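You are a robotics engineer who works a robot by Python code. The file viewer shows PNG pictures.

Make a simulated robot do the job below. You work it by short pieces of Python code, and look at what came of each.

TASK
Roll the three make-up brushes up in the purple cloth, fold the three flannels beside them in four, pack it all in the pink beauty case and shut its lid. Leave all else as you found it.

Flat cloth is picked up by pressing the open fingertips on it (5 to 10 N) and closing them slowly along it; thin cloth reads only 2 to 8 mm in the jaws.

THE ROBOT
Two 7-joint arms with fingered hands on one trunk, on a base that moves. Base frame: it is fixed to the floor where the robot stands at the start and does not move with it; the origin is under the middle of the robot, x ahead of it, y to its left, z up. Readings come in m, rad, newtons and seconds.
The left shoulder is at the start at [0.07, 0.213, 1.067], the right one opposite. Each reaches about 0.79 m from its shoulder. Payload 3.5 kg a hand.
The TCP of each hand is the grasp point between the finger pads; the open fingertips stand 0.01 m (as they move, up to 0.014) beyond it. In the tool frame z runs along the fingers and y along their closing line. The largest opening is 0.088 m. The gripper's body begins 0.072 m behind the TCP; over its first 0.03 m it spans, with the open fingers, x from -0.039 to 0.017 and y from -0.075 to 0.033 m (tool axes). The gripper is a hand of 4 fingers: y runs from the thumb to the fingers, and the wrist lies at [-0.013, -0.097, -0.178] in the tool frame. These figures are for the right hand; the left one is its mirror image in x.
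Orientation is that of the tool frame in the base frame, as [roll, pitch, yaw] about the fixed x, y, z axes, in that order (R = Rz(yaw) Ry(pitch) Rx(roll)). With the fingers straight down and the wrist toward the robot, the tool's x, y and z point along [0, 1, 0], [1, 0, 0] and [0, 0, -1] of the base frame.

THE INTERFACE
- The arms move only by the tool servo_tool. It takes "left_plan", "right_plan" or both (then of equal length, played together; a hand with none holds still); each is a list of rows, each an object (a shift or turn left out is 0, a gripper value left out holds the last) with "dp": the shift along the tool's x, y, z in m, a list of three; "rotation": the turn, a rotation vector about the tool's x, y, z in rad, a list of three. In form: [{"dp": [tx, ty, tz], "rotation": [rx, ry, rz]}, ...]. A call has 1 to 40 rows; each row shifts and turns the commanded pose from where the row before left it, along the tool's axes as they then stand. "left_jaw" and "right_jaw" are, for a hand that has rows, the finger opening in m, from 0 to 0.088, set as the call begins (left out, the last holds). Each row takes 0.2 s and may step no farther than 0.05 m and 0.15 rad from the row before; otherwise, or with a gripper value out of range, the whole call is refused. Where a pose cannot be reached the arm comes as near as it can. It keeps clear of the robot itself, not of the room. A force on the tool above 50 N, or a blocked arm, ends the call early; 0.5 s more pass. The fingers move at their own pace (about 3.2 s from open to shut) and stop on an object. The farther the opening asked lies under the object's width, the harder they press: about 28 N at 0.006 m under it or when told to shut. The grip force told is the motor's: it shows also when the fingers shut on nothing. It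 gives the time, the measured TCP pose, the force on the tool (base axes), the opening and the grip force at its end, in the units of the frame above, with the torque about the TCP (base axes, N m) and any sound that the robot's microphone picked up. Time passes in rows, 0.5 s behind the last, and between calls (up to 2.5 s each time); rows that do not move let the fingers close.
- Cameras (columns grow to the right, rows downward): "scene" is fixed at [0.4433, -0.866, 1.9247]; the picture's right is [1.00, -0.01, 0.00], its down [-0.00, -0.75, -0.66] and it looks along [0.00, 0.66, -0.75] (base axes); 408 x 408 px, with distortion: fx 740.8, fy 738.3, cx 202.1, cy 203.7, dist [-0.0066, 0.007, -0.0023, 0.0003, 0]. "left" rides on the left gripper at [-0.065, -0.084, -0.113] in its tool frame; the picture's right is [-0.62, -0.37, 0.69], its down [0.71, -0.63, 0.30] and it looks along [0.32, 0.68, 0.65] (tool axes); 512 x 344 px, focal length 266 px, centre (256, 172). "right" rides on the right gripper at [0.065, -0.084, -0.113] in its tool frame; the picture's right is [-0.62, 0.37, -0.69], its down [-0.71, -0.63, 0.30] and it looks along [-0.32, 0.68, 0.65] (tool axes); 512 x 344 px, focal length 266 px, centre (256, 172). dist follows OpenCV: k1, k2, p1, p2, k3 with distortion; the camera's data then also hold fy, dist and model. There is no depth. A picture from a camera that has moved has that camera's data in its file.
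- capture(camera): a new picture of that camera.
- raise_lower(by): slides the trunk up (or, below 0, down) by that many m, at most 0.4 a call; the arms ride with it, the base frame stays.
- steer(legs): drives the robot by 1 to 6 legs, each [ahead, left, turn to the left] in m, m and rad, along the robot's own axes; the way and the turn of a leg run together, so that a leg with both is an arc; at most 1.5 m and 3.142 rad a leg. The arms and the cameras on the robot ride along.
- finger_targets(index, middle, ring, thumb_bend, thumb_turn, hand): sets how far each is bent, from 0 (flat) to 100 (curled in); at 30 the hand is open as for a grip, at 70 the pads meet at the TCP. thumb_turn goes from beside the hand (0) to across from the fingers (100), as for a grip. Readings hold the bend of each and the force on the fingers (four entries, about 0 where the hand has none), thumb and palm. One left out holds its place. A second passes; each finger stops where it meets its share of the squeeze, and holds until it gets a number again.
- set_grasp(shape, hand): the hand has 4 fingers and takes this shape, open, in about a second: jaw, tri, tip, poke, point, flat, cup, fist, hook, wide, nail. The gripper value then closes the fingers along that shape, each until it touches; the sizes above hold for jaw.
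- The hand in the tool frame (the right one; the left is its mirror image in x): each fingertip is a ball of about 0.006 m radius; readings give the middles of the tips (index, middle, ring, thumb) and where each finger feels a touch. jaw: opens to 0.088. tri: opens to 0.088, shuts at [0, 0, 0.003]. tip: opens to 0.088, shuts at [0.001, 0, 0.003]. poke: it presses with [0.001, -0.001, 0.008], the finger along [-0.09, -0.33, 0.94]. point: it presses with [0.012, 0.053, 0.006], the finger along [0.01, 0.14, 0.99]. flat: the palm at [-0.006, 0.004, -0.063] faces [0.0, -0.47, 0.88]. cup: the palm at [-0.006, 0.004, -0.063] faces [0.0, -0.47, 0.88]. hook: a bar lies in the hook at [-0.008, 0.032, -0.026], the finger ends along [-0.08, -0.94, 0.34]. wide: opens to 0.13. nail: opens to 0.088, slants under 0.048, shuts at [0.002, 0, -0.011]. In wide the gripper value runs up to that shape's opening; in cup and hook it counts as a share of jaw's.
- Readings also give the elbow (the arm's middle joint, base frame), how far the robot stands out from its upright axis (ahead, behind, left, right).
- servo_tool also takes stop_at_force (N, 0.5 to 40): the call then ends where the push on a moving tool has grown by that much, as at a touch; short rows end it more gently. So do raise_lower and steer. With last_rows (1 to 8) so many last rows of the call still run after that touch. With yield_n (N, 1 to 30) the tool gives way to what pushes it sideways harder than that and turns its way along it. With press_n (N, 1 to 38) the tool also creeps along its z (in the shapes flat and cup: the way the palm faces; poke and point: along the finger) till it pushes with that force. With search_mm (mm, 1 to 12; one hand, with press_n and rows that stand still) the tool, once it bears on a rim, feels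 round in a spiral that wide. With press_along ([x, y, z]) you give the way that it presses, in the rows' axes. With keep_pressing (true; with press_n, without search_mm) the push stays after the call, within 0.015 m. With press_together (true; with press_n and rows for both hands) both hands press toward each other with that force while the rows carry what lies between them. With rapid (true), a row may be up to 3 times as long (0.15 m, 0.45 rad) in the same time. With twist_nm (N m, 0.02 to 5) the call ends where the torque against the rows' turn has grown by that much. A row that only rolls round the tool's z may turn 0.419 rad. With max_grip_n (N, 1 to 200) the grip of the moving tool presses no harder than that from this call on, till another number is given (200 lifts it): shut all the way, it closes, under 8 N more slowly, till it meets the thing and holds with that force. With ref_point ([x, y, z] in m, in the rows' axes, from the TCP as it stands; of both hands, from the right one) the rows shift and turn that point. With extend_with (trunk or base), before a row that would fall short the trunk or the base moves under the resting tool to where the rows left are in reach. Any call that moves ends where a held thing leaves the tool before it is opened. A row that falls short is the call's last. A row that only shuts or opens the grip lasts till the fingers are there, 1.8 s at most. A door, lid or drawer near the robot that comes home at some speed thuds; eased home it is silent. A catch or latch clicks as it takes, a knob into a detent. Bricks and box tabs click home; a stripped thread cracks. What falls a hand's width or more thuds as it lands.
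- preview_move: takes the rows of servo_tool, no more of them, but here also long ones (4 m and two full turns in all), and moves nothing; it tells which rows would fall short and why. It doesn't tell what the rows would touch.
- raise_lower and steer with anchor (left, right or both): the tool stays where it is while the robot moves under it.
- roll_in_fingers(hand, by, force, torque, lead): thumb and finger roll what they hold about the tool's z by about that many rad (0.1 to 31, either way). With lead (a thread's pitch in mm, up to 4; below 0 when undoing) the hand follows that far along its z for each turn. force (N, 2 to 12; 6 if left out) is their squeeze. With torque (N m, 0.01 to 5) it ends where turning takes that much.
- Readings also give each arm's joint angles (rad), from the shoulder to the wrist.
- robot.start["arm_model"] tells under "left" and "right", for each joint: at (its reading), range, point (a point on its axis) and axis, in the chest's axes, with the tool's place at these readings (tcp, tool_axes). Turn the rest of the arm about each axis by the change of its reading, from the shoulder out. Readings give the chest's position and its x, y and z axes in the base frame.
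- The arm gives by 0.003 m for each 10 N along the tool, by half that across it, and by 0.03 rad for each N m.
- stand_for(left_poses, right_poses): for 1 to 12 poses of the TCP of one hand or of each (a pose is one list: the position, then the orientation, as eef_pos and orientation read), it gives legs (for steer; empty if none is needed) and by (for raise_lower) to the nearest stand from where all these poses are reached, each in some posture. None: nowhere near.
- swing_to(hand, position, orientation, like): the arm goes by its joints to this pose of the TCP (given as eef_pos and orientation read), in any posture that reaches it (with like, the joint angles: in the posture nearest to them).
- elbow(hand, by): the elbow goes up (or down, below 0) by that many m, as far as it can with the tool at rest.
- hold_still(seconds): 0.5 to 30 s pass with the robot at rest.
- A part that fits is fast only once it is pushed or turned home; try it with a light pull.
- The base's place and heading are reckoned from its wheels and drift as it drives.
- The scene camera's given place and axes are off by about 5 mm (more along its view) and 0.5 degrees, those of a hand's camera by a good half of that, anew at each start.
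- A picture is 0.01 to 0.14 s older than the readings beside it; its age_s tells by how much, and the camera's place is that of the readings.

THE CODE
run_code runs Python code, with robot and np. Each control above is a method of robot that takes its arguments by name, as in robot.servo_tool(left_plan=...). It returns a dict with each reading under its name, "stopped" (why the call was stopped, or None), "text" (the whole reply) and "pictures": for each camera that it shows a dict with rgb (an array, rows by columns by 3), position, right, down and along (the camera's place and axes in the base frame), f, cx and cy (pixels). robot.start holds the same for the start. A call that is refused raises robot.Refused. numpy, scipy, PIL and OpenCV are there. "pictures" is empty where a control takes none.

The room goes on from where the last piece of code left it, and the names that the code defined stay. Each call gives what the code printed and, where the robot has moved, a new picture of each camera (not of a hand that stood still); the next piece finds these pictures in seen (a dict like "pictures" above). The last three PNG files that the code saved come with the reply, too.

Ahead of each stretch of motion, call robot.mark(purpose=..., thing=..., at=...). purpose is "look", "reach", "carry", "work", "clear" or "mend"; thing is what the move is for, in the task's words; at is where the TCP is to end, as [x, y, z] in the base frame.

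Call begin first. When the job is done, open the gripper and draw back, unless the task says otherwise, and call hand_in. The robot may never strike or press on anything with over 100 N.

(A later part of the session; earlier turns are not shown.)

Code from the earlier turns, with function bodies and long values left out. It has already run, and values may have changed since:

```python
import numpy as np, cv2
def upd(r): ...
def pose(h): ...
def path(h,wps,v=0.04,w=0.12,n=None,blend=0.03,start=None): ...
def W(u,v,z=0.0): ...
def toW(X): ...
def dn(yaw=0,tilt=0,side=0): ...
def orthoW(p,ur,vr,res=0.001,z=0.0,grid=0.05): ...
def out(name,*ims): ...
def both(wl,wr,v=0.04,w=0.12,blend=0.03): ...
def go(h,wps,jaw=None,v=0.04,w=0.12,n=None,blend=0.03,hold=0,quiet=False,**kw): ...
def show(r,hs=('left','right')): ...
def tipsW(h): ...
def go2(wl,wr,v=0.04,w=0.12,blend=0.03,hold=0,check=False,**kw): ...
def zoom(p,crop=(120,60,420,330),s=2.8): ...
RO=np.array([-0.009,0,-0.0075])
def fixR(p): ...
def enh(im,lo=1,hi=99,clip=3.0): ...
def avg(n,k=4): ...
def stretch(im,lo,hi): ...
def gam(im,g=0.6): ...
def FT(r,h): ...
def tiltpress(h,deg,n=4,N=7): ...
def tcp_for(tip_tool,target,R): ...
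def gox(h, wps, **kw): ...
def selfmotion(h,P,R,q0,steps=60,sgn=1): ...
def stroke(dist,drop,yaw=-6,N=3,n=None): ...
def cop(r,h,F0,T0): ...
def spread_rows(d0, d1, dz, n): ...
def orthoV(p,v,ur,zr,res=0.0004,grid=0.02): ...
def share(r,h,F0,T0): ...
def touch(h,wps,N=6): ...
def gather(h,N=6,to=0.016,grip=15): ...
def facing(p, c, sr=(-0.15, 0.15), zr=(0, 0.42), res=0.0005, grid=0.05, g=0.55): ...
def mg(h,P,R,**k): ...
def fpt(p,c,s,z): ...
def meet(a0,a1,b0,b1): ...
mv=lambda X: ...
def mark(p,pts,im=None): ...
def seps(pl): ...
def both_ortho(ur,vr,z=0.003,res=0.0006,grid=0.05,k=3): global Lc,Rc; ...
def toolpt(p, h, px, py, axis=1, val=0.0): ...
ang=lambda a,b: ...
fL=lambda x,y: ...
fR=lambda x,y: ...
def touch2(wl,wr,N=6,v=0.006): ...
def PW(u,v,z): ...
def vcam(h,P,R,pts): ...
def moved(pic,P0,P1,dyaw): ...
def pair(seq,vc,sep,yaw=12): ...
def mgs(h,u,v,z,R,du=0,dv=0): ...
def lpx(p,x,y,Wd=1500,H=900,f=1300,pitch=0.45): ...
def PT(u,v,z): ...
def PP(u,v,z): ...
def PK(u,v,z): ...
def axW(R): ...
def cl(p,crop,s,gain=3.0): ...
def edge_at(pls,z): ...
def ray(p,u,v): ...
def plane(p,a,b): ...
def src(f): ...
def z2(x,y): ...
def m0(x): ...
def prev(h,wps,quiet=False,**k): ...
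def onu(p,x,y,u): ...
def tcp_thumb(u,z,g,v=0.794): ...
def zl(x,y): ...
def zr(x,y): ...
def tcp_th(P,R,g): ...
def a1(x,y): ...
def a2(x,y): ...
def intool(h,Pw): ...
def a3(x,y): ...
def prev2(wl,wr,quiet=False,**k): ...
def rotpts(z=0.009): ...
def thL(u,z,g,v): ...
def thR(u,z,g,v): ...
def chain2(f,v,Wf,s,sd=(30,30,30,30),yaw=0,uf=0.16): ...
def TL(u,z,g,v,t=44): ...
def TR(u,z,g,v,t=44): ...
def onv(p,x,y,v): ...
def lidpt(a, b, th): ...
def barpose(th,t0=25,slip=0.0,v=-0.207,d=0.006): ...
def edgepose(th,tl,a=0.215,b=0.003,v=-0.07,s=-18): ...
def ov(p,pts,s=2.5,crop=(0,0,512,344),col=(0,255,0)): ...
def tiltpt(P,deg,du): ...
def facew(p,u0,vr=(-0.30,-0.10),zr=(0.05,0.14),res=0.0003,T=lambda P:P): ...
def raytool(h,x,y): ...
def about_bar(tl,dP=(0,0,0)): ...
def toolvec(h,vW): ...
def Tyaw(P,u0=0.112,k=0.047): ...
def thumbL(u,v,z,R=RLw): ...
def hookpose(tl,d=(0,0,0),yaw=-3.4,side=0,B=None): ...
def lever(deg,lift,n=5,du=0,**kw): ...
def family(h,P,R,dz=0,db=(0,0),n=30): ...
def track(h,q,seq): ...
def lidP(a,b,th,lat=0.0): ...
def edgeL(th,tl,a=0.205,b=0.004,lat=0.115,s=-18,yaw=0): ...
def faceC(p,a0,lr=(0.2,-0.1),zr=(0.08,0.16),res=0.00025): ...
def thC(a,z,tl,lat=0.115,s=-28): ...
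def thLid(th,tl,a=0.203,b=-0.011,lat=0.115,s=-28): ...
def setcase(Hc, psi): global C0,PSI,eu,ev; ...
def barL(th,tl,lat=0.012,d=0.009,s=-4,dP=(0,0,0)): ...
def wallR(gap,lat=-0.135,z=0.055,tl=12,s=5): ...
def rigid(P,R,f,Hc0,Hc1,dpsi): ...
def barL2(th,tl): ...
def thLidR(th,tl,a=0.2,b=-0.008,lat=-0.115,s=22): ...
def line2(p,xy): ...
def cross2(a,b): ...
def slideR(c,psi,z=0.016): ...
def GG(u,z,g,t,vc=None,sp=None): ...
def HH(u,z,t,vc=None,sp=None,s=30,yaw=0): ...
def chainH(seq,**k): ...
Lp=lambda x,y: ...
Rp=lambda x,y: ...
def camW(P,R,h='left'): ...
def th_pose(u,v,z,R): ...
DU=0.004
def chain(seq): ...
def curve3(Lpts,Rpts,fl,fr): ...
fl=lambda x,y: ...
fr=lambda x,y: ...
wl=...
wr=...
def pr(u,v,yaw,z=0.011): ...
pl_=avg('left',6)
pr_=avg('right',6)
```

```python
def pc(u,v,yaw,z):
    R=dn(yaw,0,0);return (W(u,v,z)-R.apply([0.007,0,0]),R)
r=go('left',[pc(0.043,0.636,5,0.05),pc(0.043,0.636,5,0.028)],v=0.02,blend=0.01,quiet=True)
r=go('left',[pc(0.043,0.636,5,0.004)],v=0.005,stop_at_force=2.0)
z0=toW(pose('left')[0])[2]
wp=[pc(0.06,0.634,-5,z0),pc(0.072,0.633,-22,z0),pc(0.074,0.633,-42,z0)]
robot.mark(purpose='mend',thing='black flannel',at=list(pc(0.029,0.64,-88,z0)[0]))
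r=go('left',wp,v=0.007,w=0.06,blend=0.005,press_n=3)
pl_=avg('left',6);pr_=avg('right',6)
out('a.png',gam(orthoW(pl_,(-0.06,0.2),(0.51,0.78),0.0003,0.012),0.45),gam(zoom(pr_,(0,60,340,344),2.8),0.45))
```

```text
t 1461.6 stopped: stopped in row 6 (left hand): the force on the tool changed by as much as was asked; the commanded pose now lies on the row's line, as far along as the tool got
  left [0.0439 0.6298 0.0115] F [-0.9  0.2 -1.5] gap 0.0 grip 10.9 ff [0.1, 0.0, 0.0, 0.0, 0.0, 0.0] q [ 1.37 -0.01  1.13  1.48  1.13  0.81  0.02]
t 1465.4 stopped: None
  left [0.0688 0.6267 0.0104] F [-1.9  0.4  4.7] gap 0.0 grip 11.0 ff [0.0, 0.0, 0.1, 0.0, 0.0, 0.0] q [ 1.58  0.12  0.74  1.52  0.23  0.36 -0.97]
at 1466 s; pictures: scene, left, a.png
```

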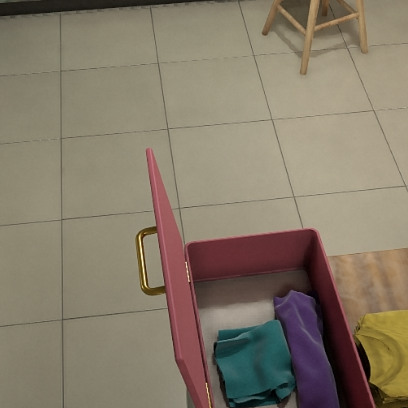

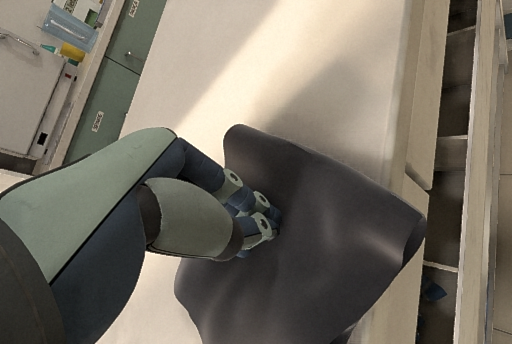

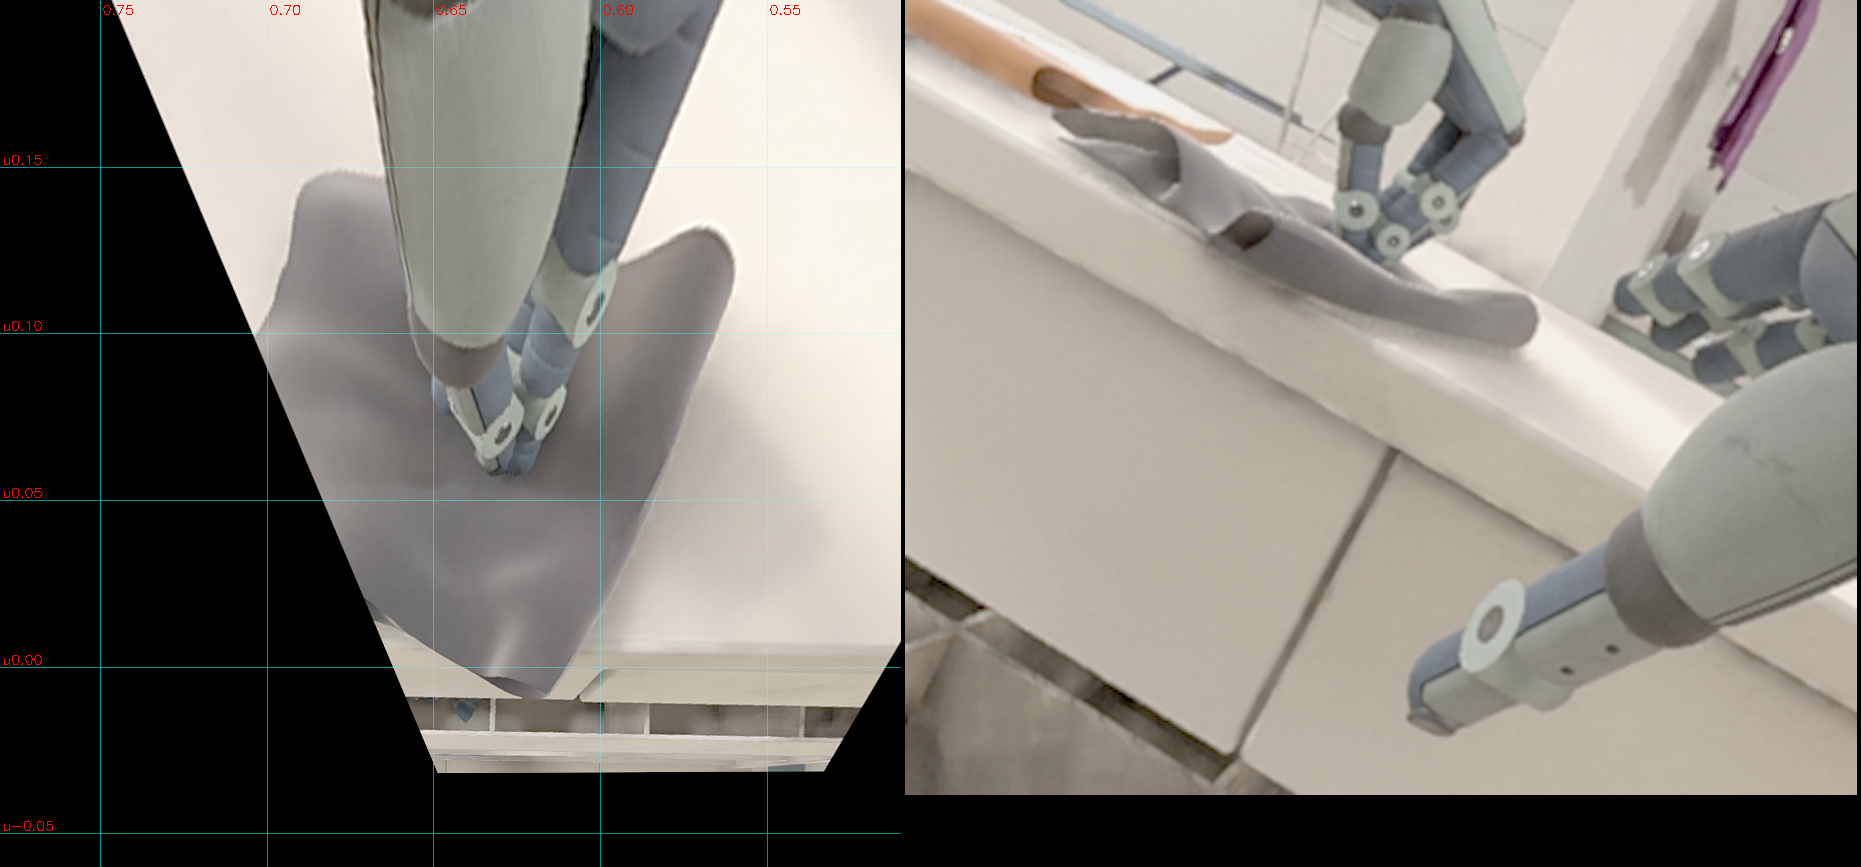

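```python
def pc(u,v,yaw,z):
    R=dn(yaw,0,0);return (W(u,v,z)-R.apply([0.004,0,0]),R)
r=go('left',[pc(0.073,0.633,-42,0.035)],v=0.012,quiet=True)
r=go('left',[pc(0.072,0.634,-25,0.04)],n=12,jaw=0.055)
pl_=avg('left',6);pr_=avg('right',6)
print(tipsW('left').round(4))
out('a.png',gam(orthoW(pl_,(-0.06,0.2),(0.51,0.78),0.0003,0.012),0.45),gam(zoom(pr_,(0,60,340,344),2.8),0.45))
```

```text
t 1469.8 stopped: None
  left [0.0705 0.6294 0.0402] F [-0.9  0.4 -1.5] gap 0.0535 grip 0.0 ff [0.0, 0.0, 0.0, 0.0, 0.1, 0.0] q [ 1.63  0.1   0.85  1.62  0.52  0.53 -0.59]
[[0.0985 0.6115 0.0379]
 [0.1046 0.623  0.0375]
 [0.111  0.6352 0.0394]
 [0.0394 0.644  0.0385]]
at 1470 s; pictures: scene, left, a.png
```

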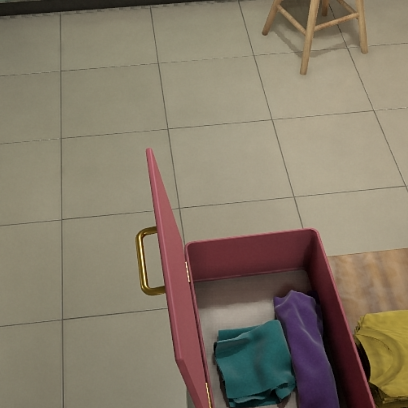

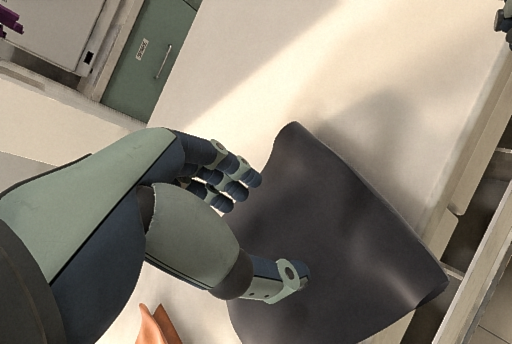

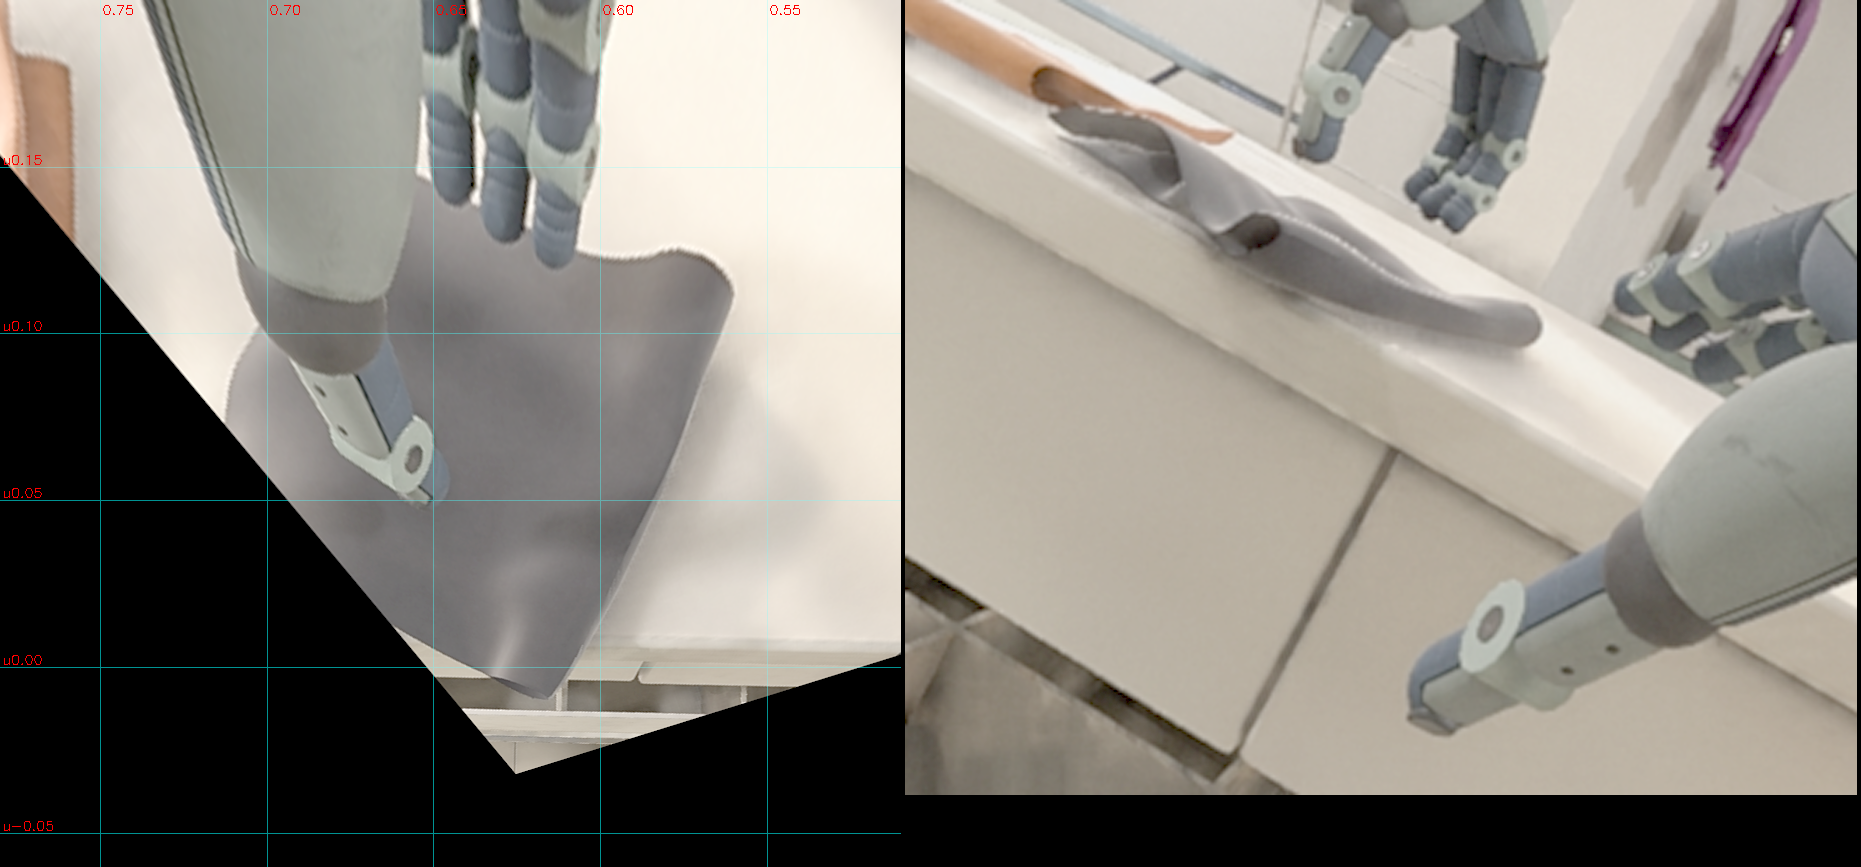

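```python
r=touch('left',[pc(0.072,0.634,-25,0.004)],N=3.5)
p0,R0=pose('left');z0=toW(p0)[2]
Rrel=dn(-25,0,0).inv()*R0
def pc2(u,v,yaw,z):
    R=dn(yaw,0,0)*Rrel;return (W(u,v,z)-R.apply([0.004,0,0]),R)
wp=[pc2(0.072,0.635,-45,z0),pc2(0.068,0.637,-68,z0),pc2(0.06,0.639,-88,z0)]
r=go('left',wp,v=0.007,w=0.07,blend=0.005,press_n=3)
print(tipsW('left').round(4))
pl_=avg('left',6);pr_=avg('right',6)
out('a.png',gam(orthoW(pl_,(-0.06,0.2),(0.51,0.78),0.0003,0.012),0.45),gam(zoom(pr_,(0,60,340,344),2.8),0.45))
```

```text
left finger share 1.02 [-0.3  0.2  5.7] z [0.0083 0.0083 0.0106 0.0092]
left finger share 0.16 [-0.4 -0.5  6.9] z [0.0086 0.0083 0.011  0.0074]
left finger share 0.93 [-0.7 -0.   3.8] z [0.0079 0.0082 0.0104 0.008 ]
t 1478.6 stopped: None
  left [0.0562 0.6387 0.0105] F [-0.4 -0.5  1.9] gap 0.0348 grip 0.7 ff [0.0, 0.1, 0.1, 0.0, 0.0, 0.0] q [ 1.62  0.07  0.48  1.31 -0.18 -0.31 -1.51]
[[0.0523 0.6173 0.0077]
 [0.0656 0.6175 0.0078]
 [0.0796 0.6226 0.0105]
 [0.0545 0.6616 0.0086]]
at 1479 s; pictures: scene, left, a.png
```

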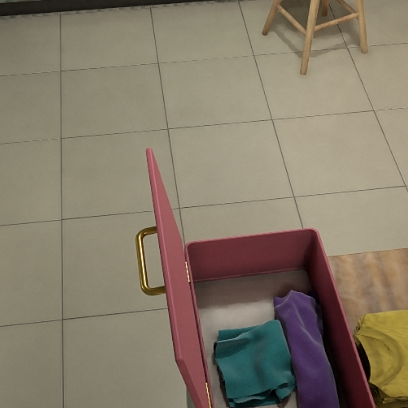

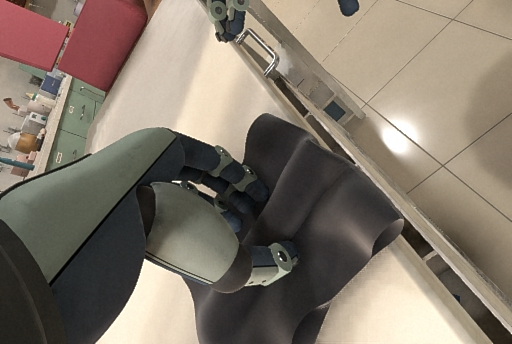

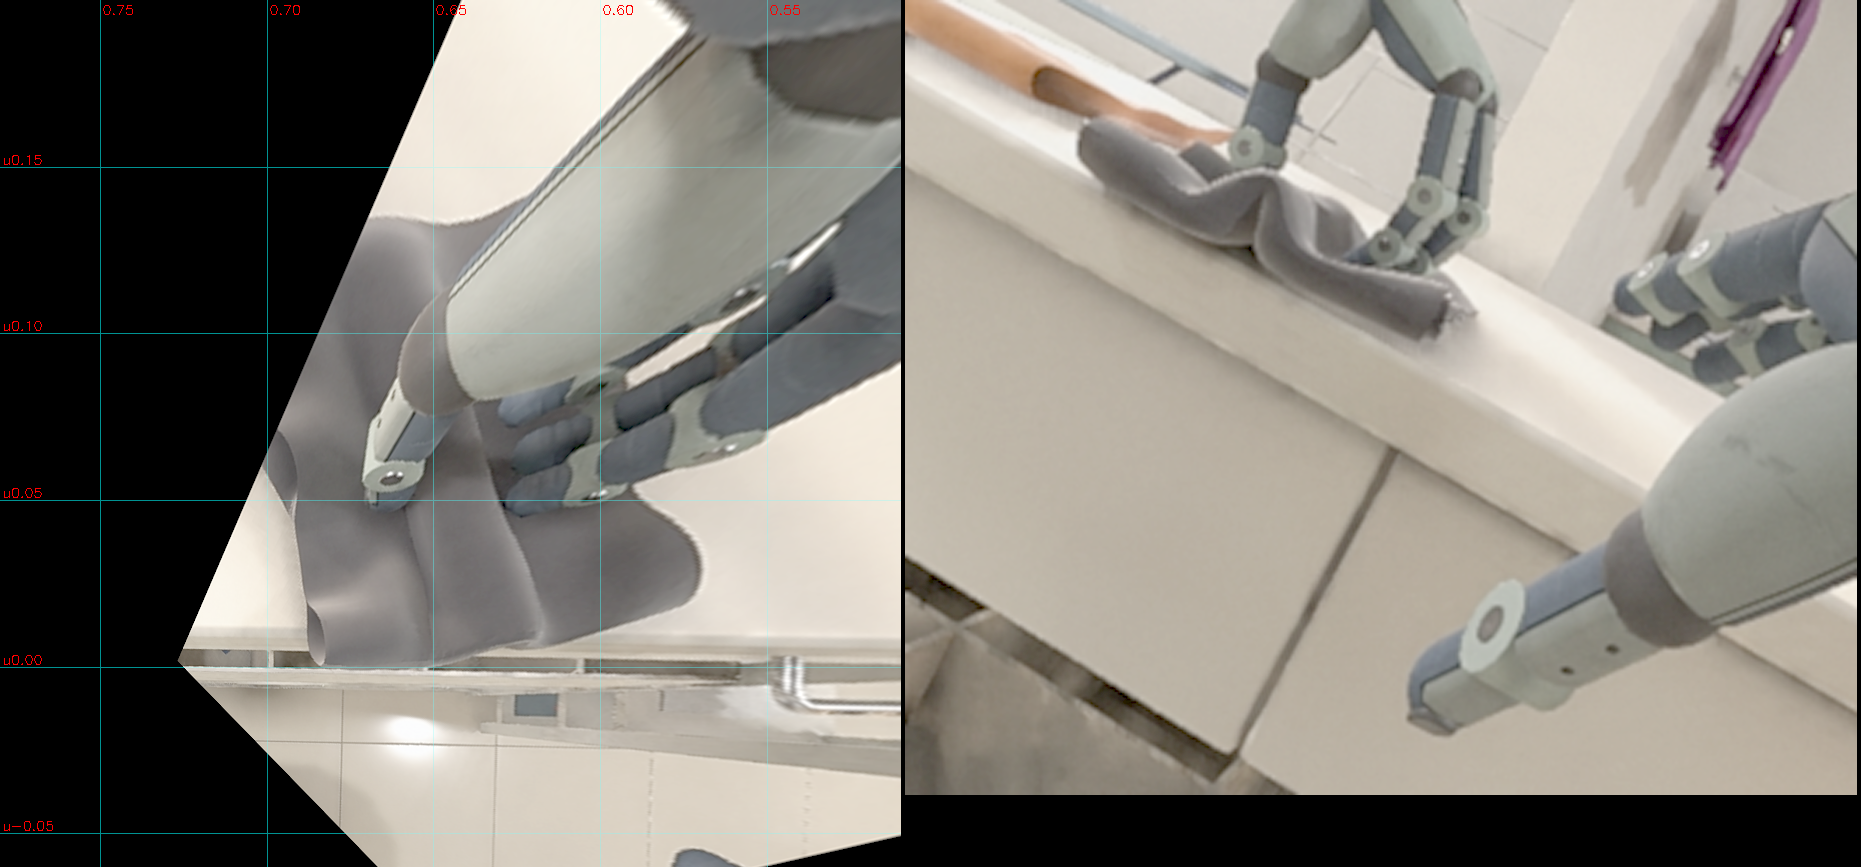

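```python
z0=toW(pose('left')[0])[2]
wp=[pc2(0.029,0.638,-96,z0)]
print(prev('left',wp,quiet=True))
r=go('left',wp,v=0.006,w=0.05,blend=0.005,press_n=2.2)
print(tipsW('left').round(4))
p0,R0=pose('left');w0=toW(p0)
r=go('left',[(W(w0[0],w0[1],w0[2]+0.005),R0)],n=4,jaw=0.06,quiet=True)
r=go('left',[(W(w0[0],w0[1],w0[2]+0.04),R0)],v=0.008)
pl_=avg('left',6);pr_=avg('right',6)
out('a.png',gam(orthoW(pl_,(-0.06,0.2),(0.51,0.78),0.0003,0.012),0.45),gam(zoom(pr_,(0,60,340,344),2.8),0.45))
```

```text
every row is in reach
t 1480.5 stopped: None
  left [0.0248 0.6383 0.0105] F [0.3 0.5 1.8] gap 0.034 grip 0.7 ff [0.0, 0.1, 0.0, 0.0, 0.0, 0.0] q [ 1.66  0.05  0.44  1.4  -0.22 -0.32 -1.6 ]
[[0.0184 0.619  0.008 ]
 [0.0313 0.6161 0.0077]
 [0.0453 0.6192 0.0096]
 [0.0266 0.6627 0.0091]]
t 1483.4 stopped: stopped in row 3 (left hand): the held thing left the tool; the commanded pose is now the measured one
  left [0.0242 0.6387 0.0277] F [-0.9  0.2 -2.1] gap 0.0513 grip 0.0 ff [0.0, 0.0, 0.1, 0.1, 0.1, 0.1] q [ 1.72  0.05  0.44  1.45 -0.21 -0.31 -1.58]
at 1484 s; pictures: scene, left, a.png
```

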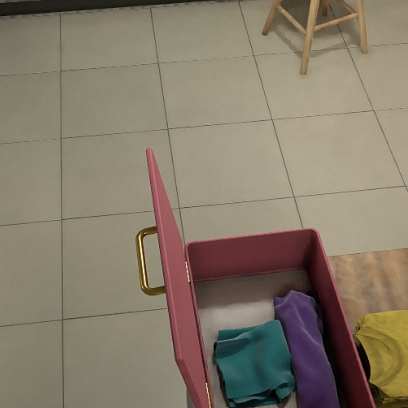

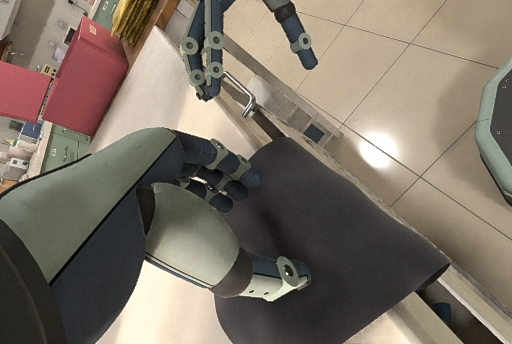

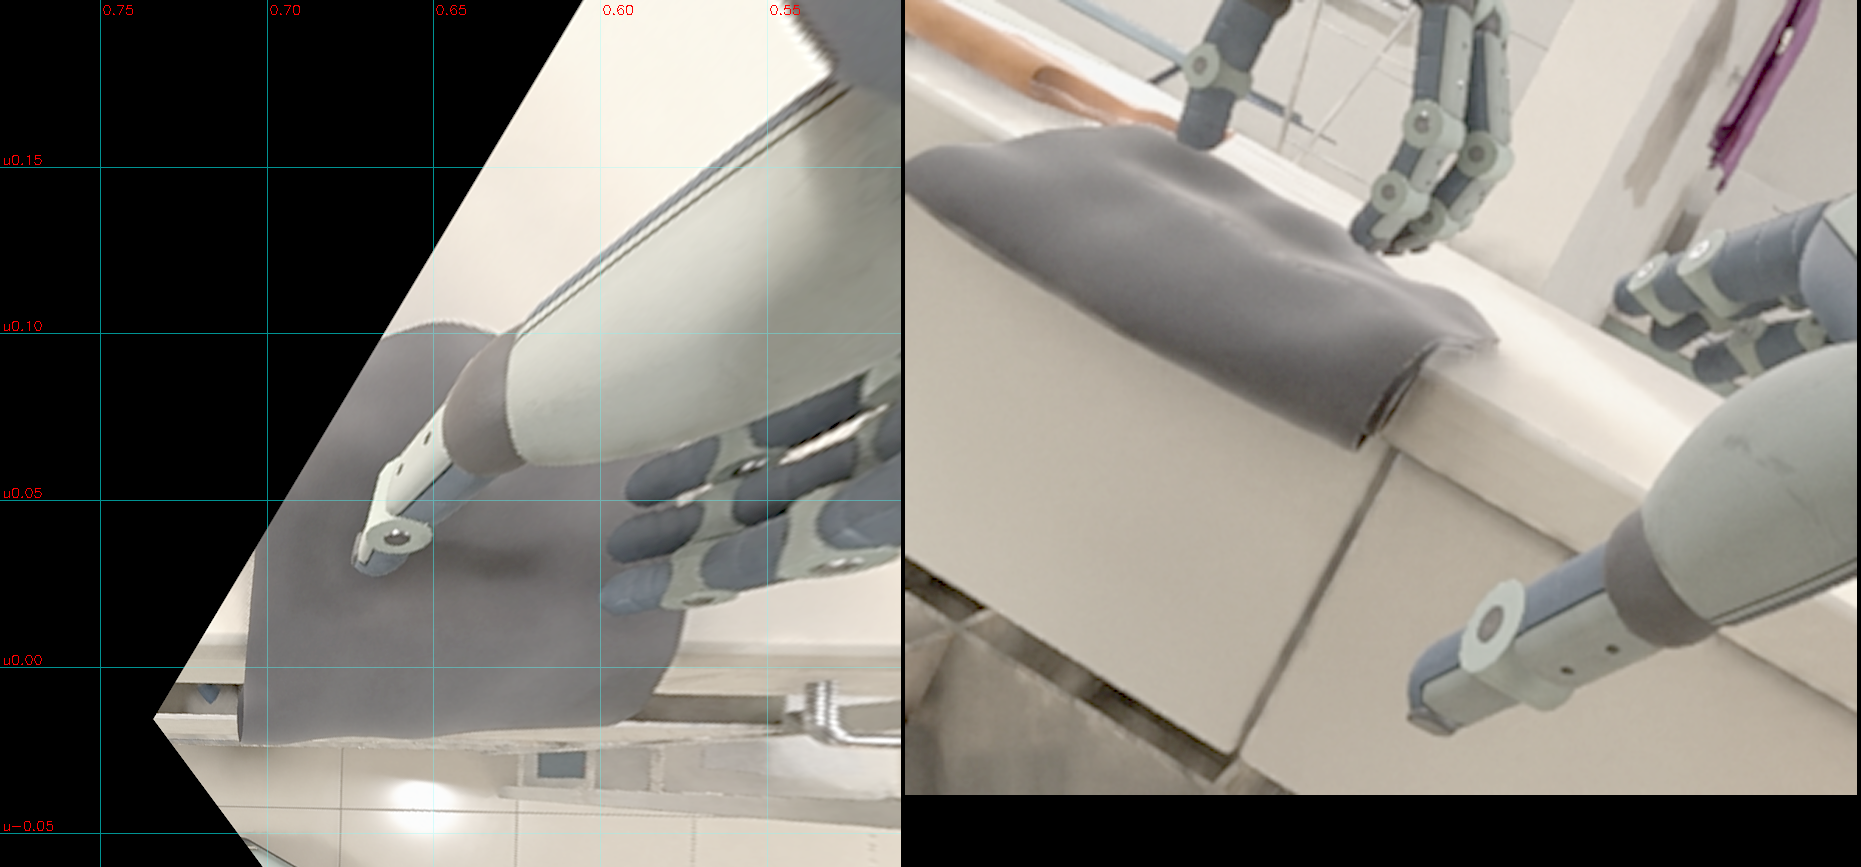

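```python
VC=0.643;SP=0.08
inL=[(W(0.02,0.645,0.065),dn(-85,0,-3)),(W(-0.005,0.685,0.095),dn(-35,-2,-20)),(W(-0.04,VC+0.075,0.09),dn(0,-3,-35)),(W(-0.03,VC+0.06,0.07),dn(0,30,-35))]
L,R_=chain([(-0.068,-0.02,0.088,44),(-0.057,-0.045,0.088,60),(-0.042,-0.051,0.088,65)])
L2,R2=chain([(-0.005,-0.052,0.088,65),(-0.013,-0.024,0.088,62),(-0.012,-0.003,0.088,52)])
wr=[TR(-0.07,-0.03,0.088,0.56,50)]+R_[1:]
print(seps(both(inL+L,wr)))
t=prev('left',inL+L+L2,v=0.05,w=0.14);t2=prev('right',wr+R2,v=0.05,w=0.14)
if 'every row' in t and 'every row' in t2:
    robot.mark(purpose='reach',thing='black flannel',at=list(L[-1][0]))
    r=go2(inL+L,wr,check=True,left_jaw=0.088,right_jaw=0.088)
    print(tipsW('left').round(4));print(tipsW('right').round(4)-RO)
    pl_=avg('left',4);pr_=avg('right',4)
    out('a.png',gam(zoom(pl_,(100,80,512,344),2.3),0.45),gam(zoom(pr_,(0,80,412,344),2.3),0.45))
```

```text
[0.133 0.136 0.139 0.139 0.14  0.142 0.143 0.145 0.147 0.15  0.151 0.151 0.152 0.153 0.155 0.156 0.151 0.145 0.138 0.132 0.122 0.103 0.086 0.081
 0.081 0.08  0.08 ]
26 every row is in reach
7 every row is in reach
t 1489.4 stopped: None
  left [-0.0167  0.6838 -0.006 ] F [-0.5  1.  -2.7] gap 0.0818 grip 0.0 ff [0.0, 0.0, 0.2, 0.1, 0.1, 0.1] q [ 0.28  0.28  1.39  0.97 -1.46 -0.21 -1.95]
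  right [-0.0263  0.6036 -0.0134] F [0.4 1.  1.2] gap 0.0869 grip 0.1 ff [0.0, 0.0, 0.0, 0.1, 0.0, 0.1] q [ 0.11  0.33  1.74  1.09 -1.23 -0.48 -2.09]
[[ 0.0037  0.6793  0.0392]
 [ 0.011   0.6914  0.0363]
 [ 0.0151  0.7037  0.0342]
 [-0.0375  0.6824 -0.0513]]
[[ 0.0031  0.6098  0.0372]
 [ 0.0104  0.5975  0.036 ]
 [ 0.0149  0.5834  0.0349]
 [-0.0375  0.6042 -0.0513]]
at 1491 s; pictures: scene, right, left, a.png
```

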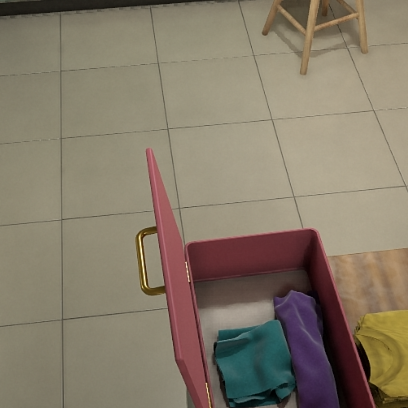

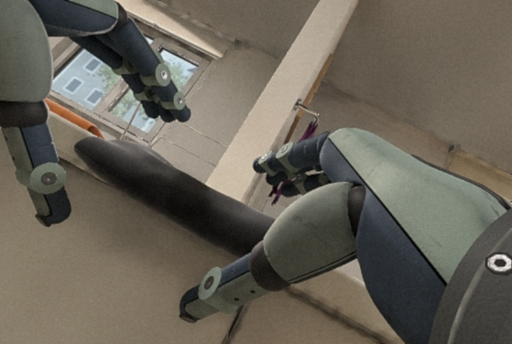

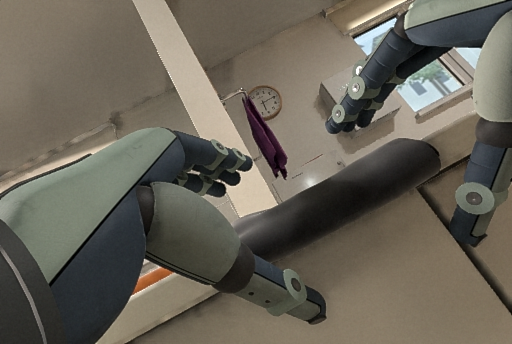

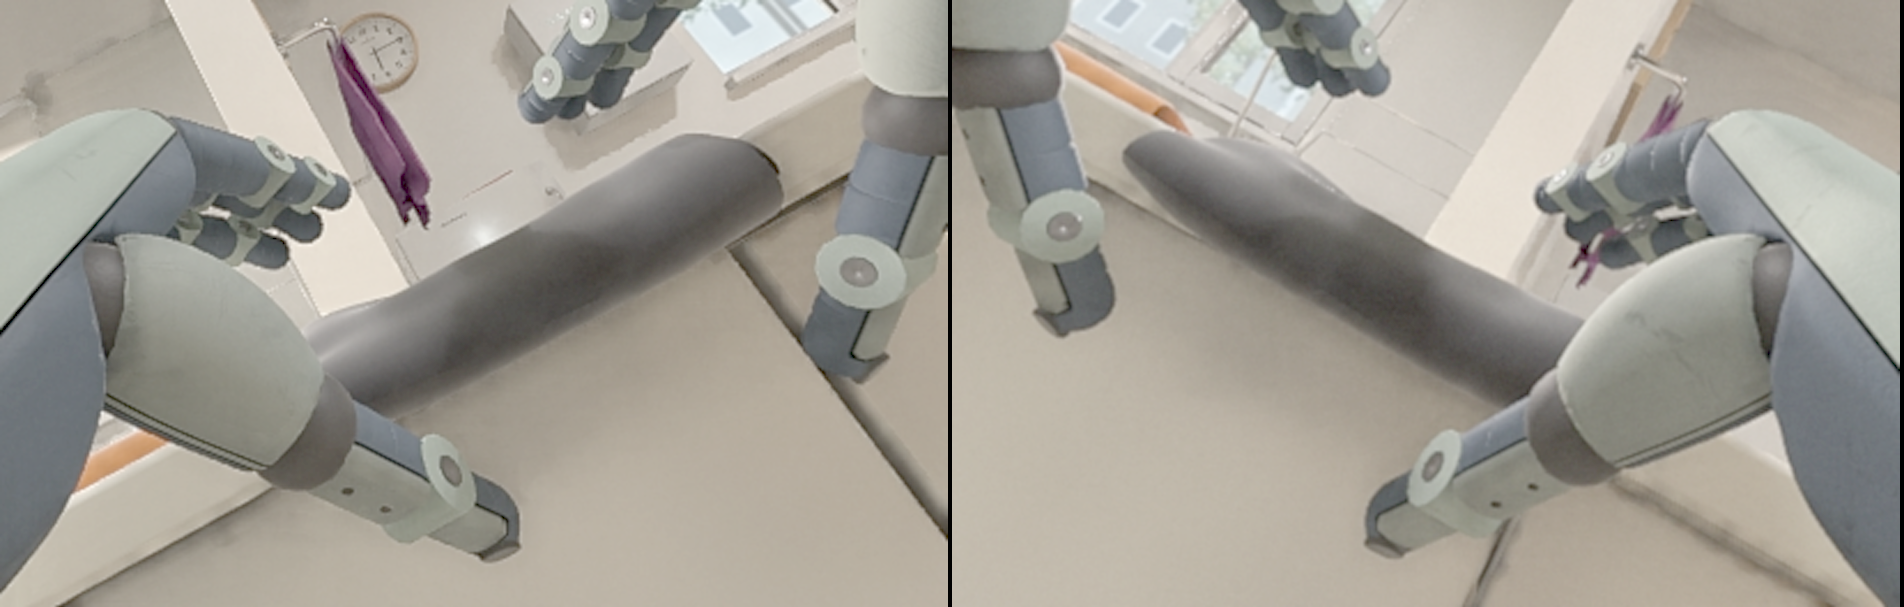

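```python
L,R_=chain([(u-DU,z,0.088,t) for u,z,t in [(-0.02,-0.053,65),(-0.002,-0.053,66),(-0.004,-0.042,66),(-0.008,-0.03,65),(-0.0095,-0.018,62),(-0.009,-0.009,58)]])
r=go2(L,R_,v=0.006,w=0.06,blend=0.004,stop_at_force=6)
print(tipsW('left').round(4));print(tipsW('right').round(4)-RO)
pl_=avg('left',3);pr_=avg('right',3)
out('b.png',gam(zoom(pl_,(100,80,512,344),2.3),0.45),gam(zoom(pr_,(0,80,412,344),2.3),0.45))
```

```text
t 1496.9 stopped: None
  left [0.017  0.6824 0.0339] F [-0.5  0.9 -2.8] gap 0.0818 grip 0.1 ff [0.0, 0.0, 0.1, 0.0, 0.1, 0.0] q [ 0.31  0.48  1.56  1.45 -1.15 -0.1  -2.21]
  right [0.0086 0.603  0.0264] F [0.6 1.1 1.2] gap 0.0869 grip 0.2 ff [0.0, 0.1, 0.0, 0.0, 0.0, 0.0] q [ 0.24  0.51  1.66  1.45 -1.11 -0.19 -2.21]
[[ 0.0426  0.6774  0.0763]
 [ 0.0495  0.6895  0.0727]
 [ 0.0534  0.7019  0.0702]
 [-0.009   0.6815 -0.0086]]
[[ 0.0428  0.6092  0.0744]
 [ 0.0499  0.5969  0.0724]
 [ 0.0542  0.5827  0.0708]
 [-0.0077  0.6037 -0.0089]]
at 1498 s; pictures: scene, right, left, b.png
```

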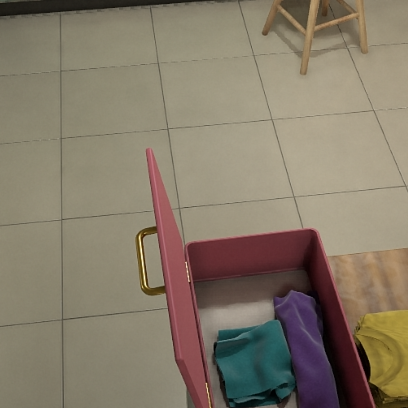

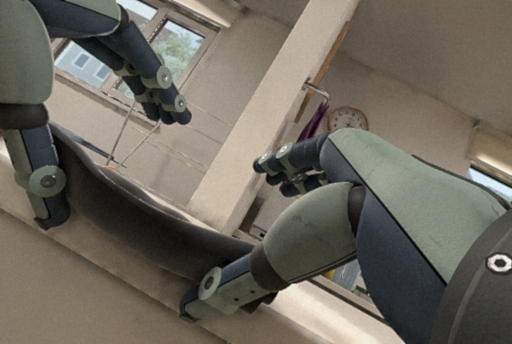

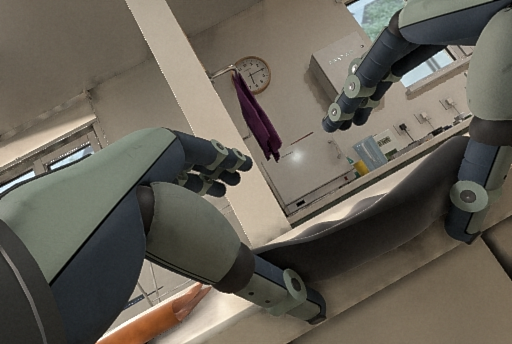

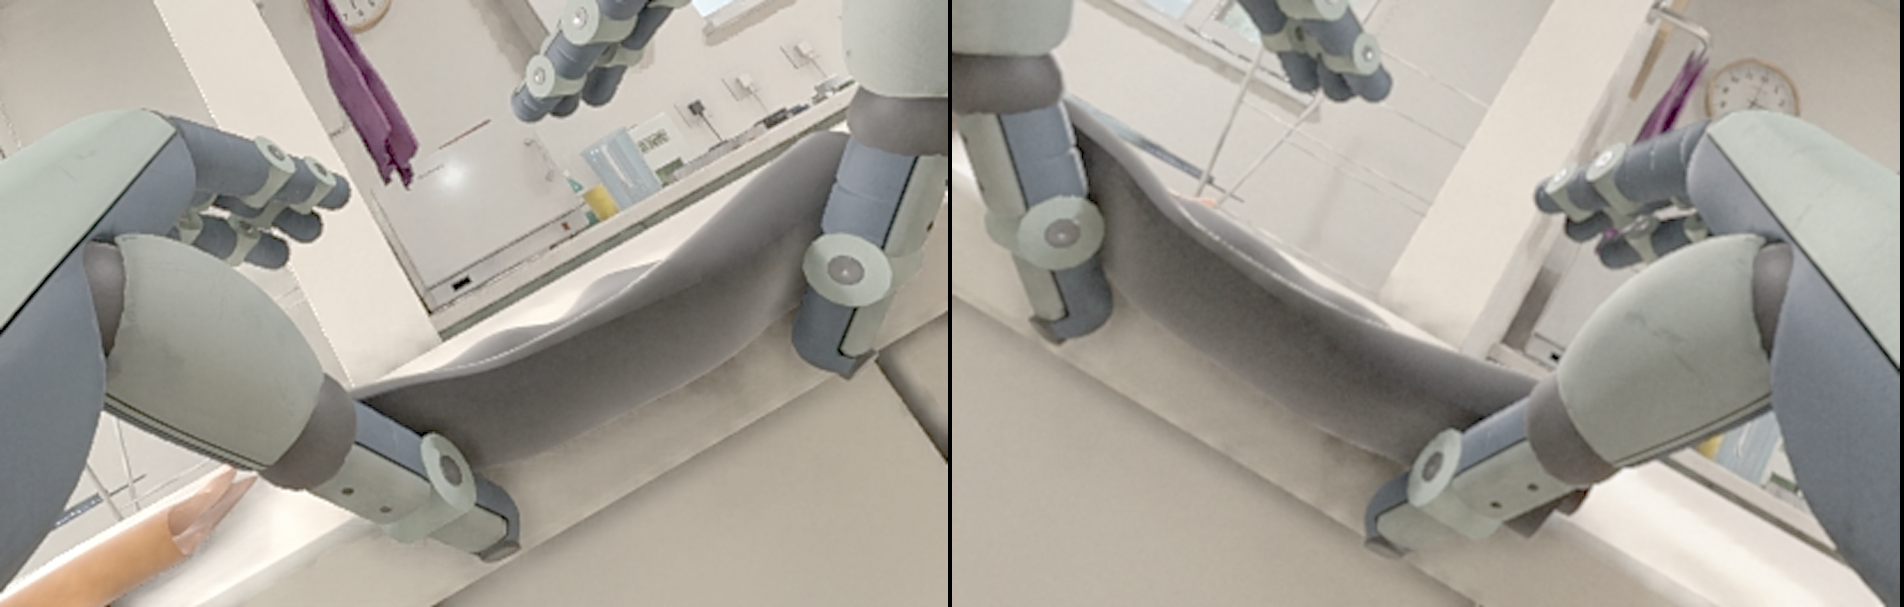

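```python
L,R_=chain([(-0.013,0.0,0.035,49)])
pl=dict(left_plan=path('left',L,n=9),right_plan=path('right',R_,n=9))
r=upd(robot.servo_tool(**pl,left_jaw=0.035,right_jaw=0.035))
pl_=avg('left',2);pr_=avg('right',2)
out('b.png',gam(zoom(pl_,(100,80,512,344),2.3),0.45),gam(zoom(pr_,(0,80,412,344),2.3),0.45))
L,R_=chain([(-0.0115,0.008,0.0,45)])
H=[{'dp':[0,0,0]}]*4
pl=dict(left_plan=path('left',L,n=7)+H,right_plan=path('right',R_,n=7)+H)
r=upd(robot.servo_tool(**pl,left_jaw=0.0,right_jaw=0.0,max_grip_n=11));show(r)
print(tipsW('left').round(4));print(tipsW('right').round(4)-RO)
pl_=avg('left',4);pr_=avg('right',4)
out('a.png',gam(zoom(pl_,(100,80,512,344),2.3),0.45),gam(zoom(pr_,(0,80,412,344),2.3),0.45))
```

```text
t 1504.3 stopped: None
  left [-0.0041  0.6826  0.0132] F [-0.7  0.4  0.2] gap 0.0 grip 10.9 ff [0.0, 0.0, 0.1, 0.0, 0.1, 0.0] q [ 0.31  0.55  1.54  1.61 -1.06  0.1  -2.18]
  right [-0.0115  0.6027  0.0072] F [1.6 1.2 5.1] gap 0.0 grip 11.1 ff [0.0, 0.0, 0.0, 0.0, 0.1, 0.1] q [ 0.22  0.59  1.66  1.63 -0.99  0.02 -2.21]
[[-0.0011  0.6758  0.0154]
 [ 0.004   0.6875  0.0105]
 [ 0.0042  0.7034  0.0051]
 [-0.0083  0.6807  0.0043]]
[[-0.0005  0.6111  0.0169]
 [ 0.0073  0.5975  0.0117]
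 [ 0.0117  0.5834  0.0108]
 [-0.0074  0.6056  0.0055]]
at 1504 s; pictures: scene, right, left, b.png, a.png
```

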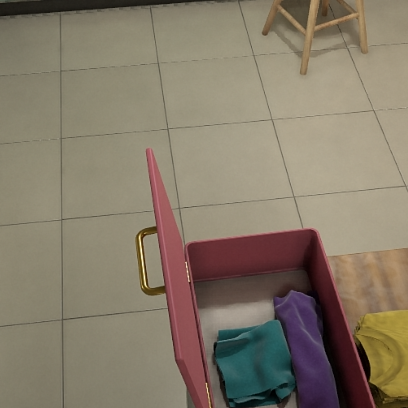

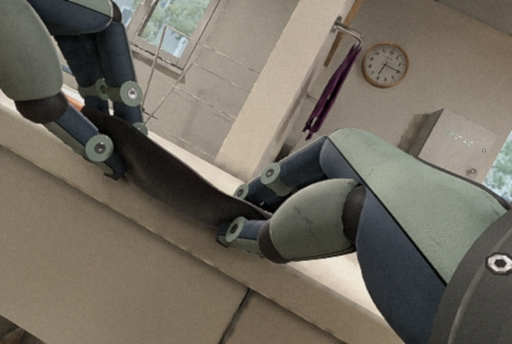

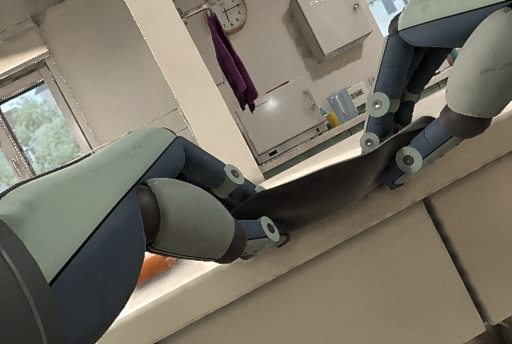

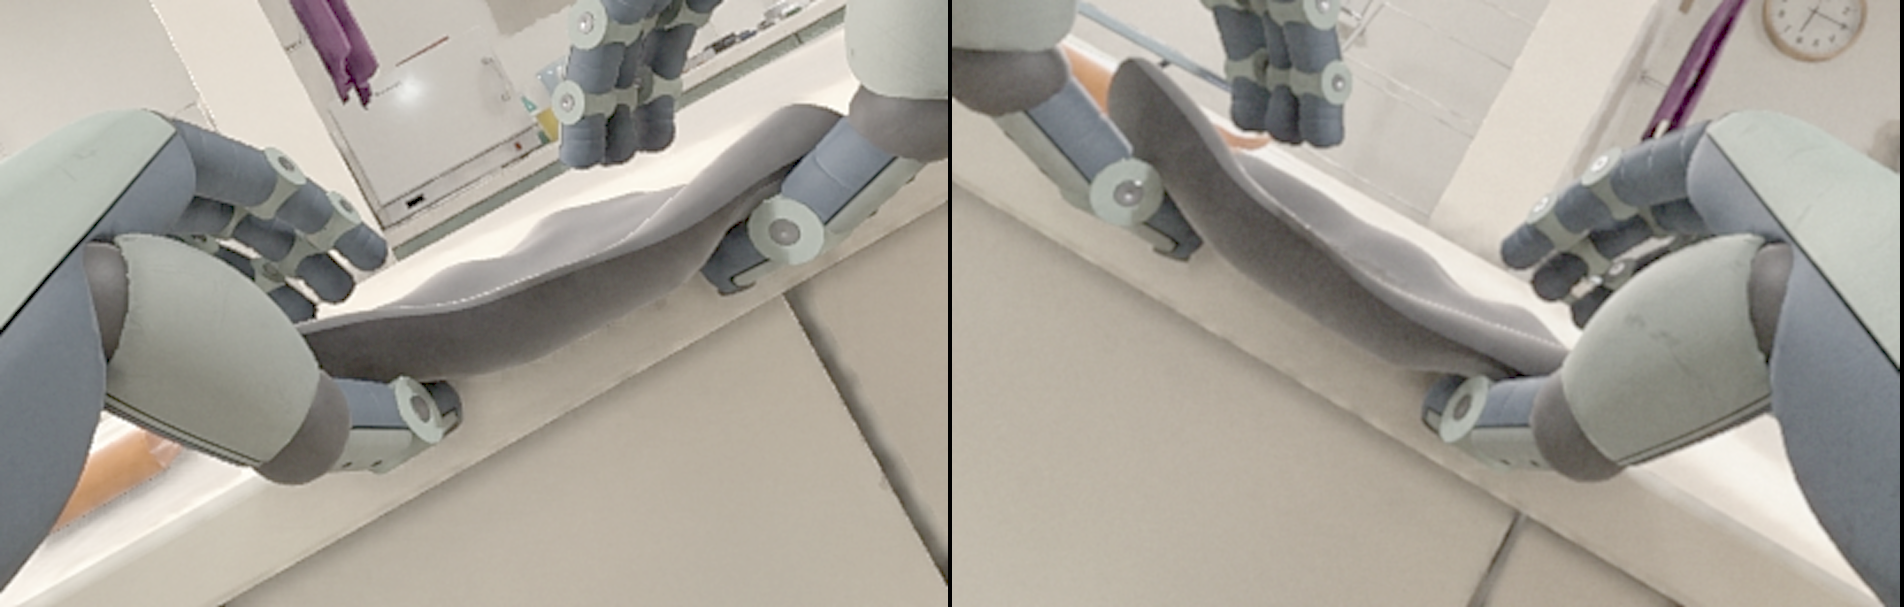

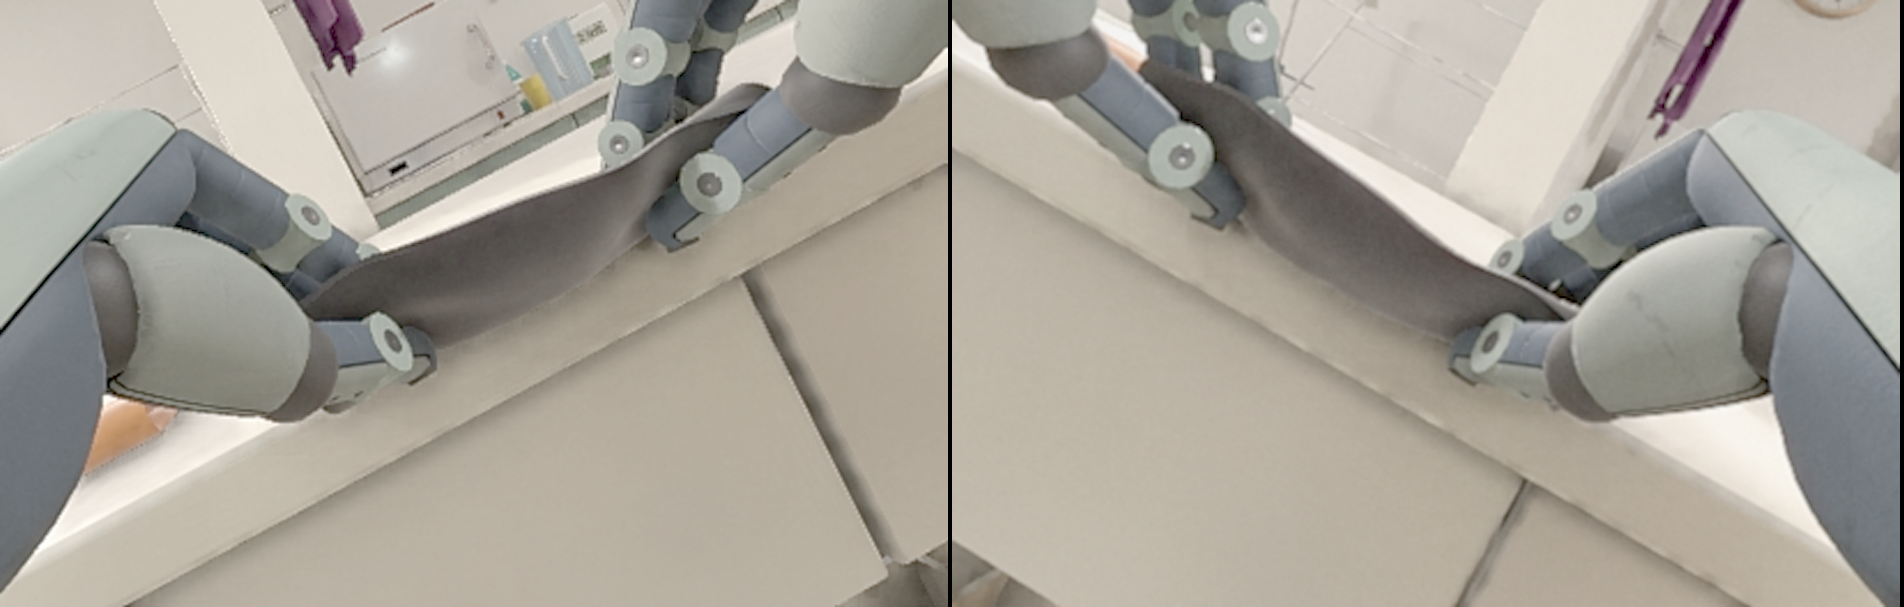

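```python
SP=0.078
L,R_=chainH([(0.0,0.037,45),(0.024,0.085,40),(0.062,0.135,32),(0.085,0.17,28),(0.102,0.22,25),(0.11,0.28,25)])
robot.mark(purpose='carry',thing='black flannel',at=list(L[-1][0]))
r=go2(L,R_,v=0.02,w=0.06,check=True)
pl_=avg('left',1);pr_=avg('right',1)
out('a.png',gam(zoom(pl_,(100,80,512,344),2.3),0.45),gam(zoom(pr_,(0,80,412,344),2.3),0.45))
```

```text
t 1508.2 stopped: None
  left [0.1115 0.6813 0.2791] F [-0.7  0.6 -2.3] gap 0.0 grip 11.1 ff [0.1, 0.0, 0.0, 0.0, 0.0, 0.0] q [ 1.07  0.72  2.11  2.13  0.71  0.91 -0.92]
  right [0.101  0.6044 0.2686] F [0.5 1.  1. ] gap 0.0 grip 11.3 ff [0.0, 0.1, 0.1, 0.1, 0.0, 0.0] q [ 1.01  0.79  2.12  2.17  0.64  0.88 -0.97]
at 1508 s; pictures: scene, right, left, a.png
```

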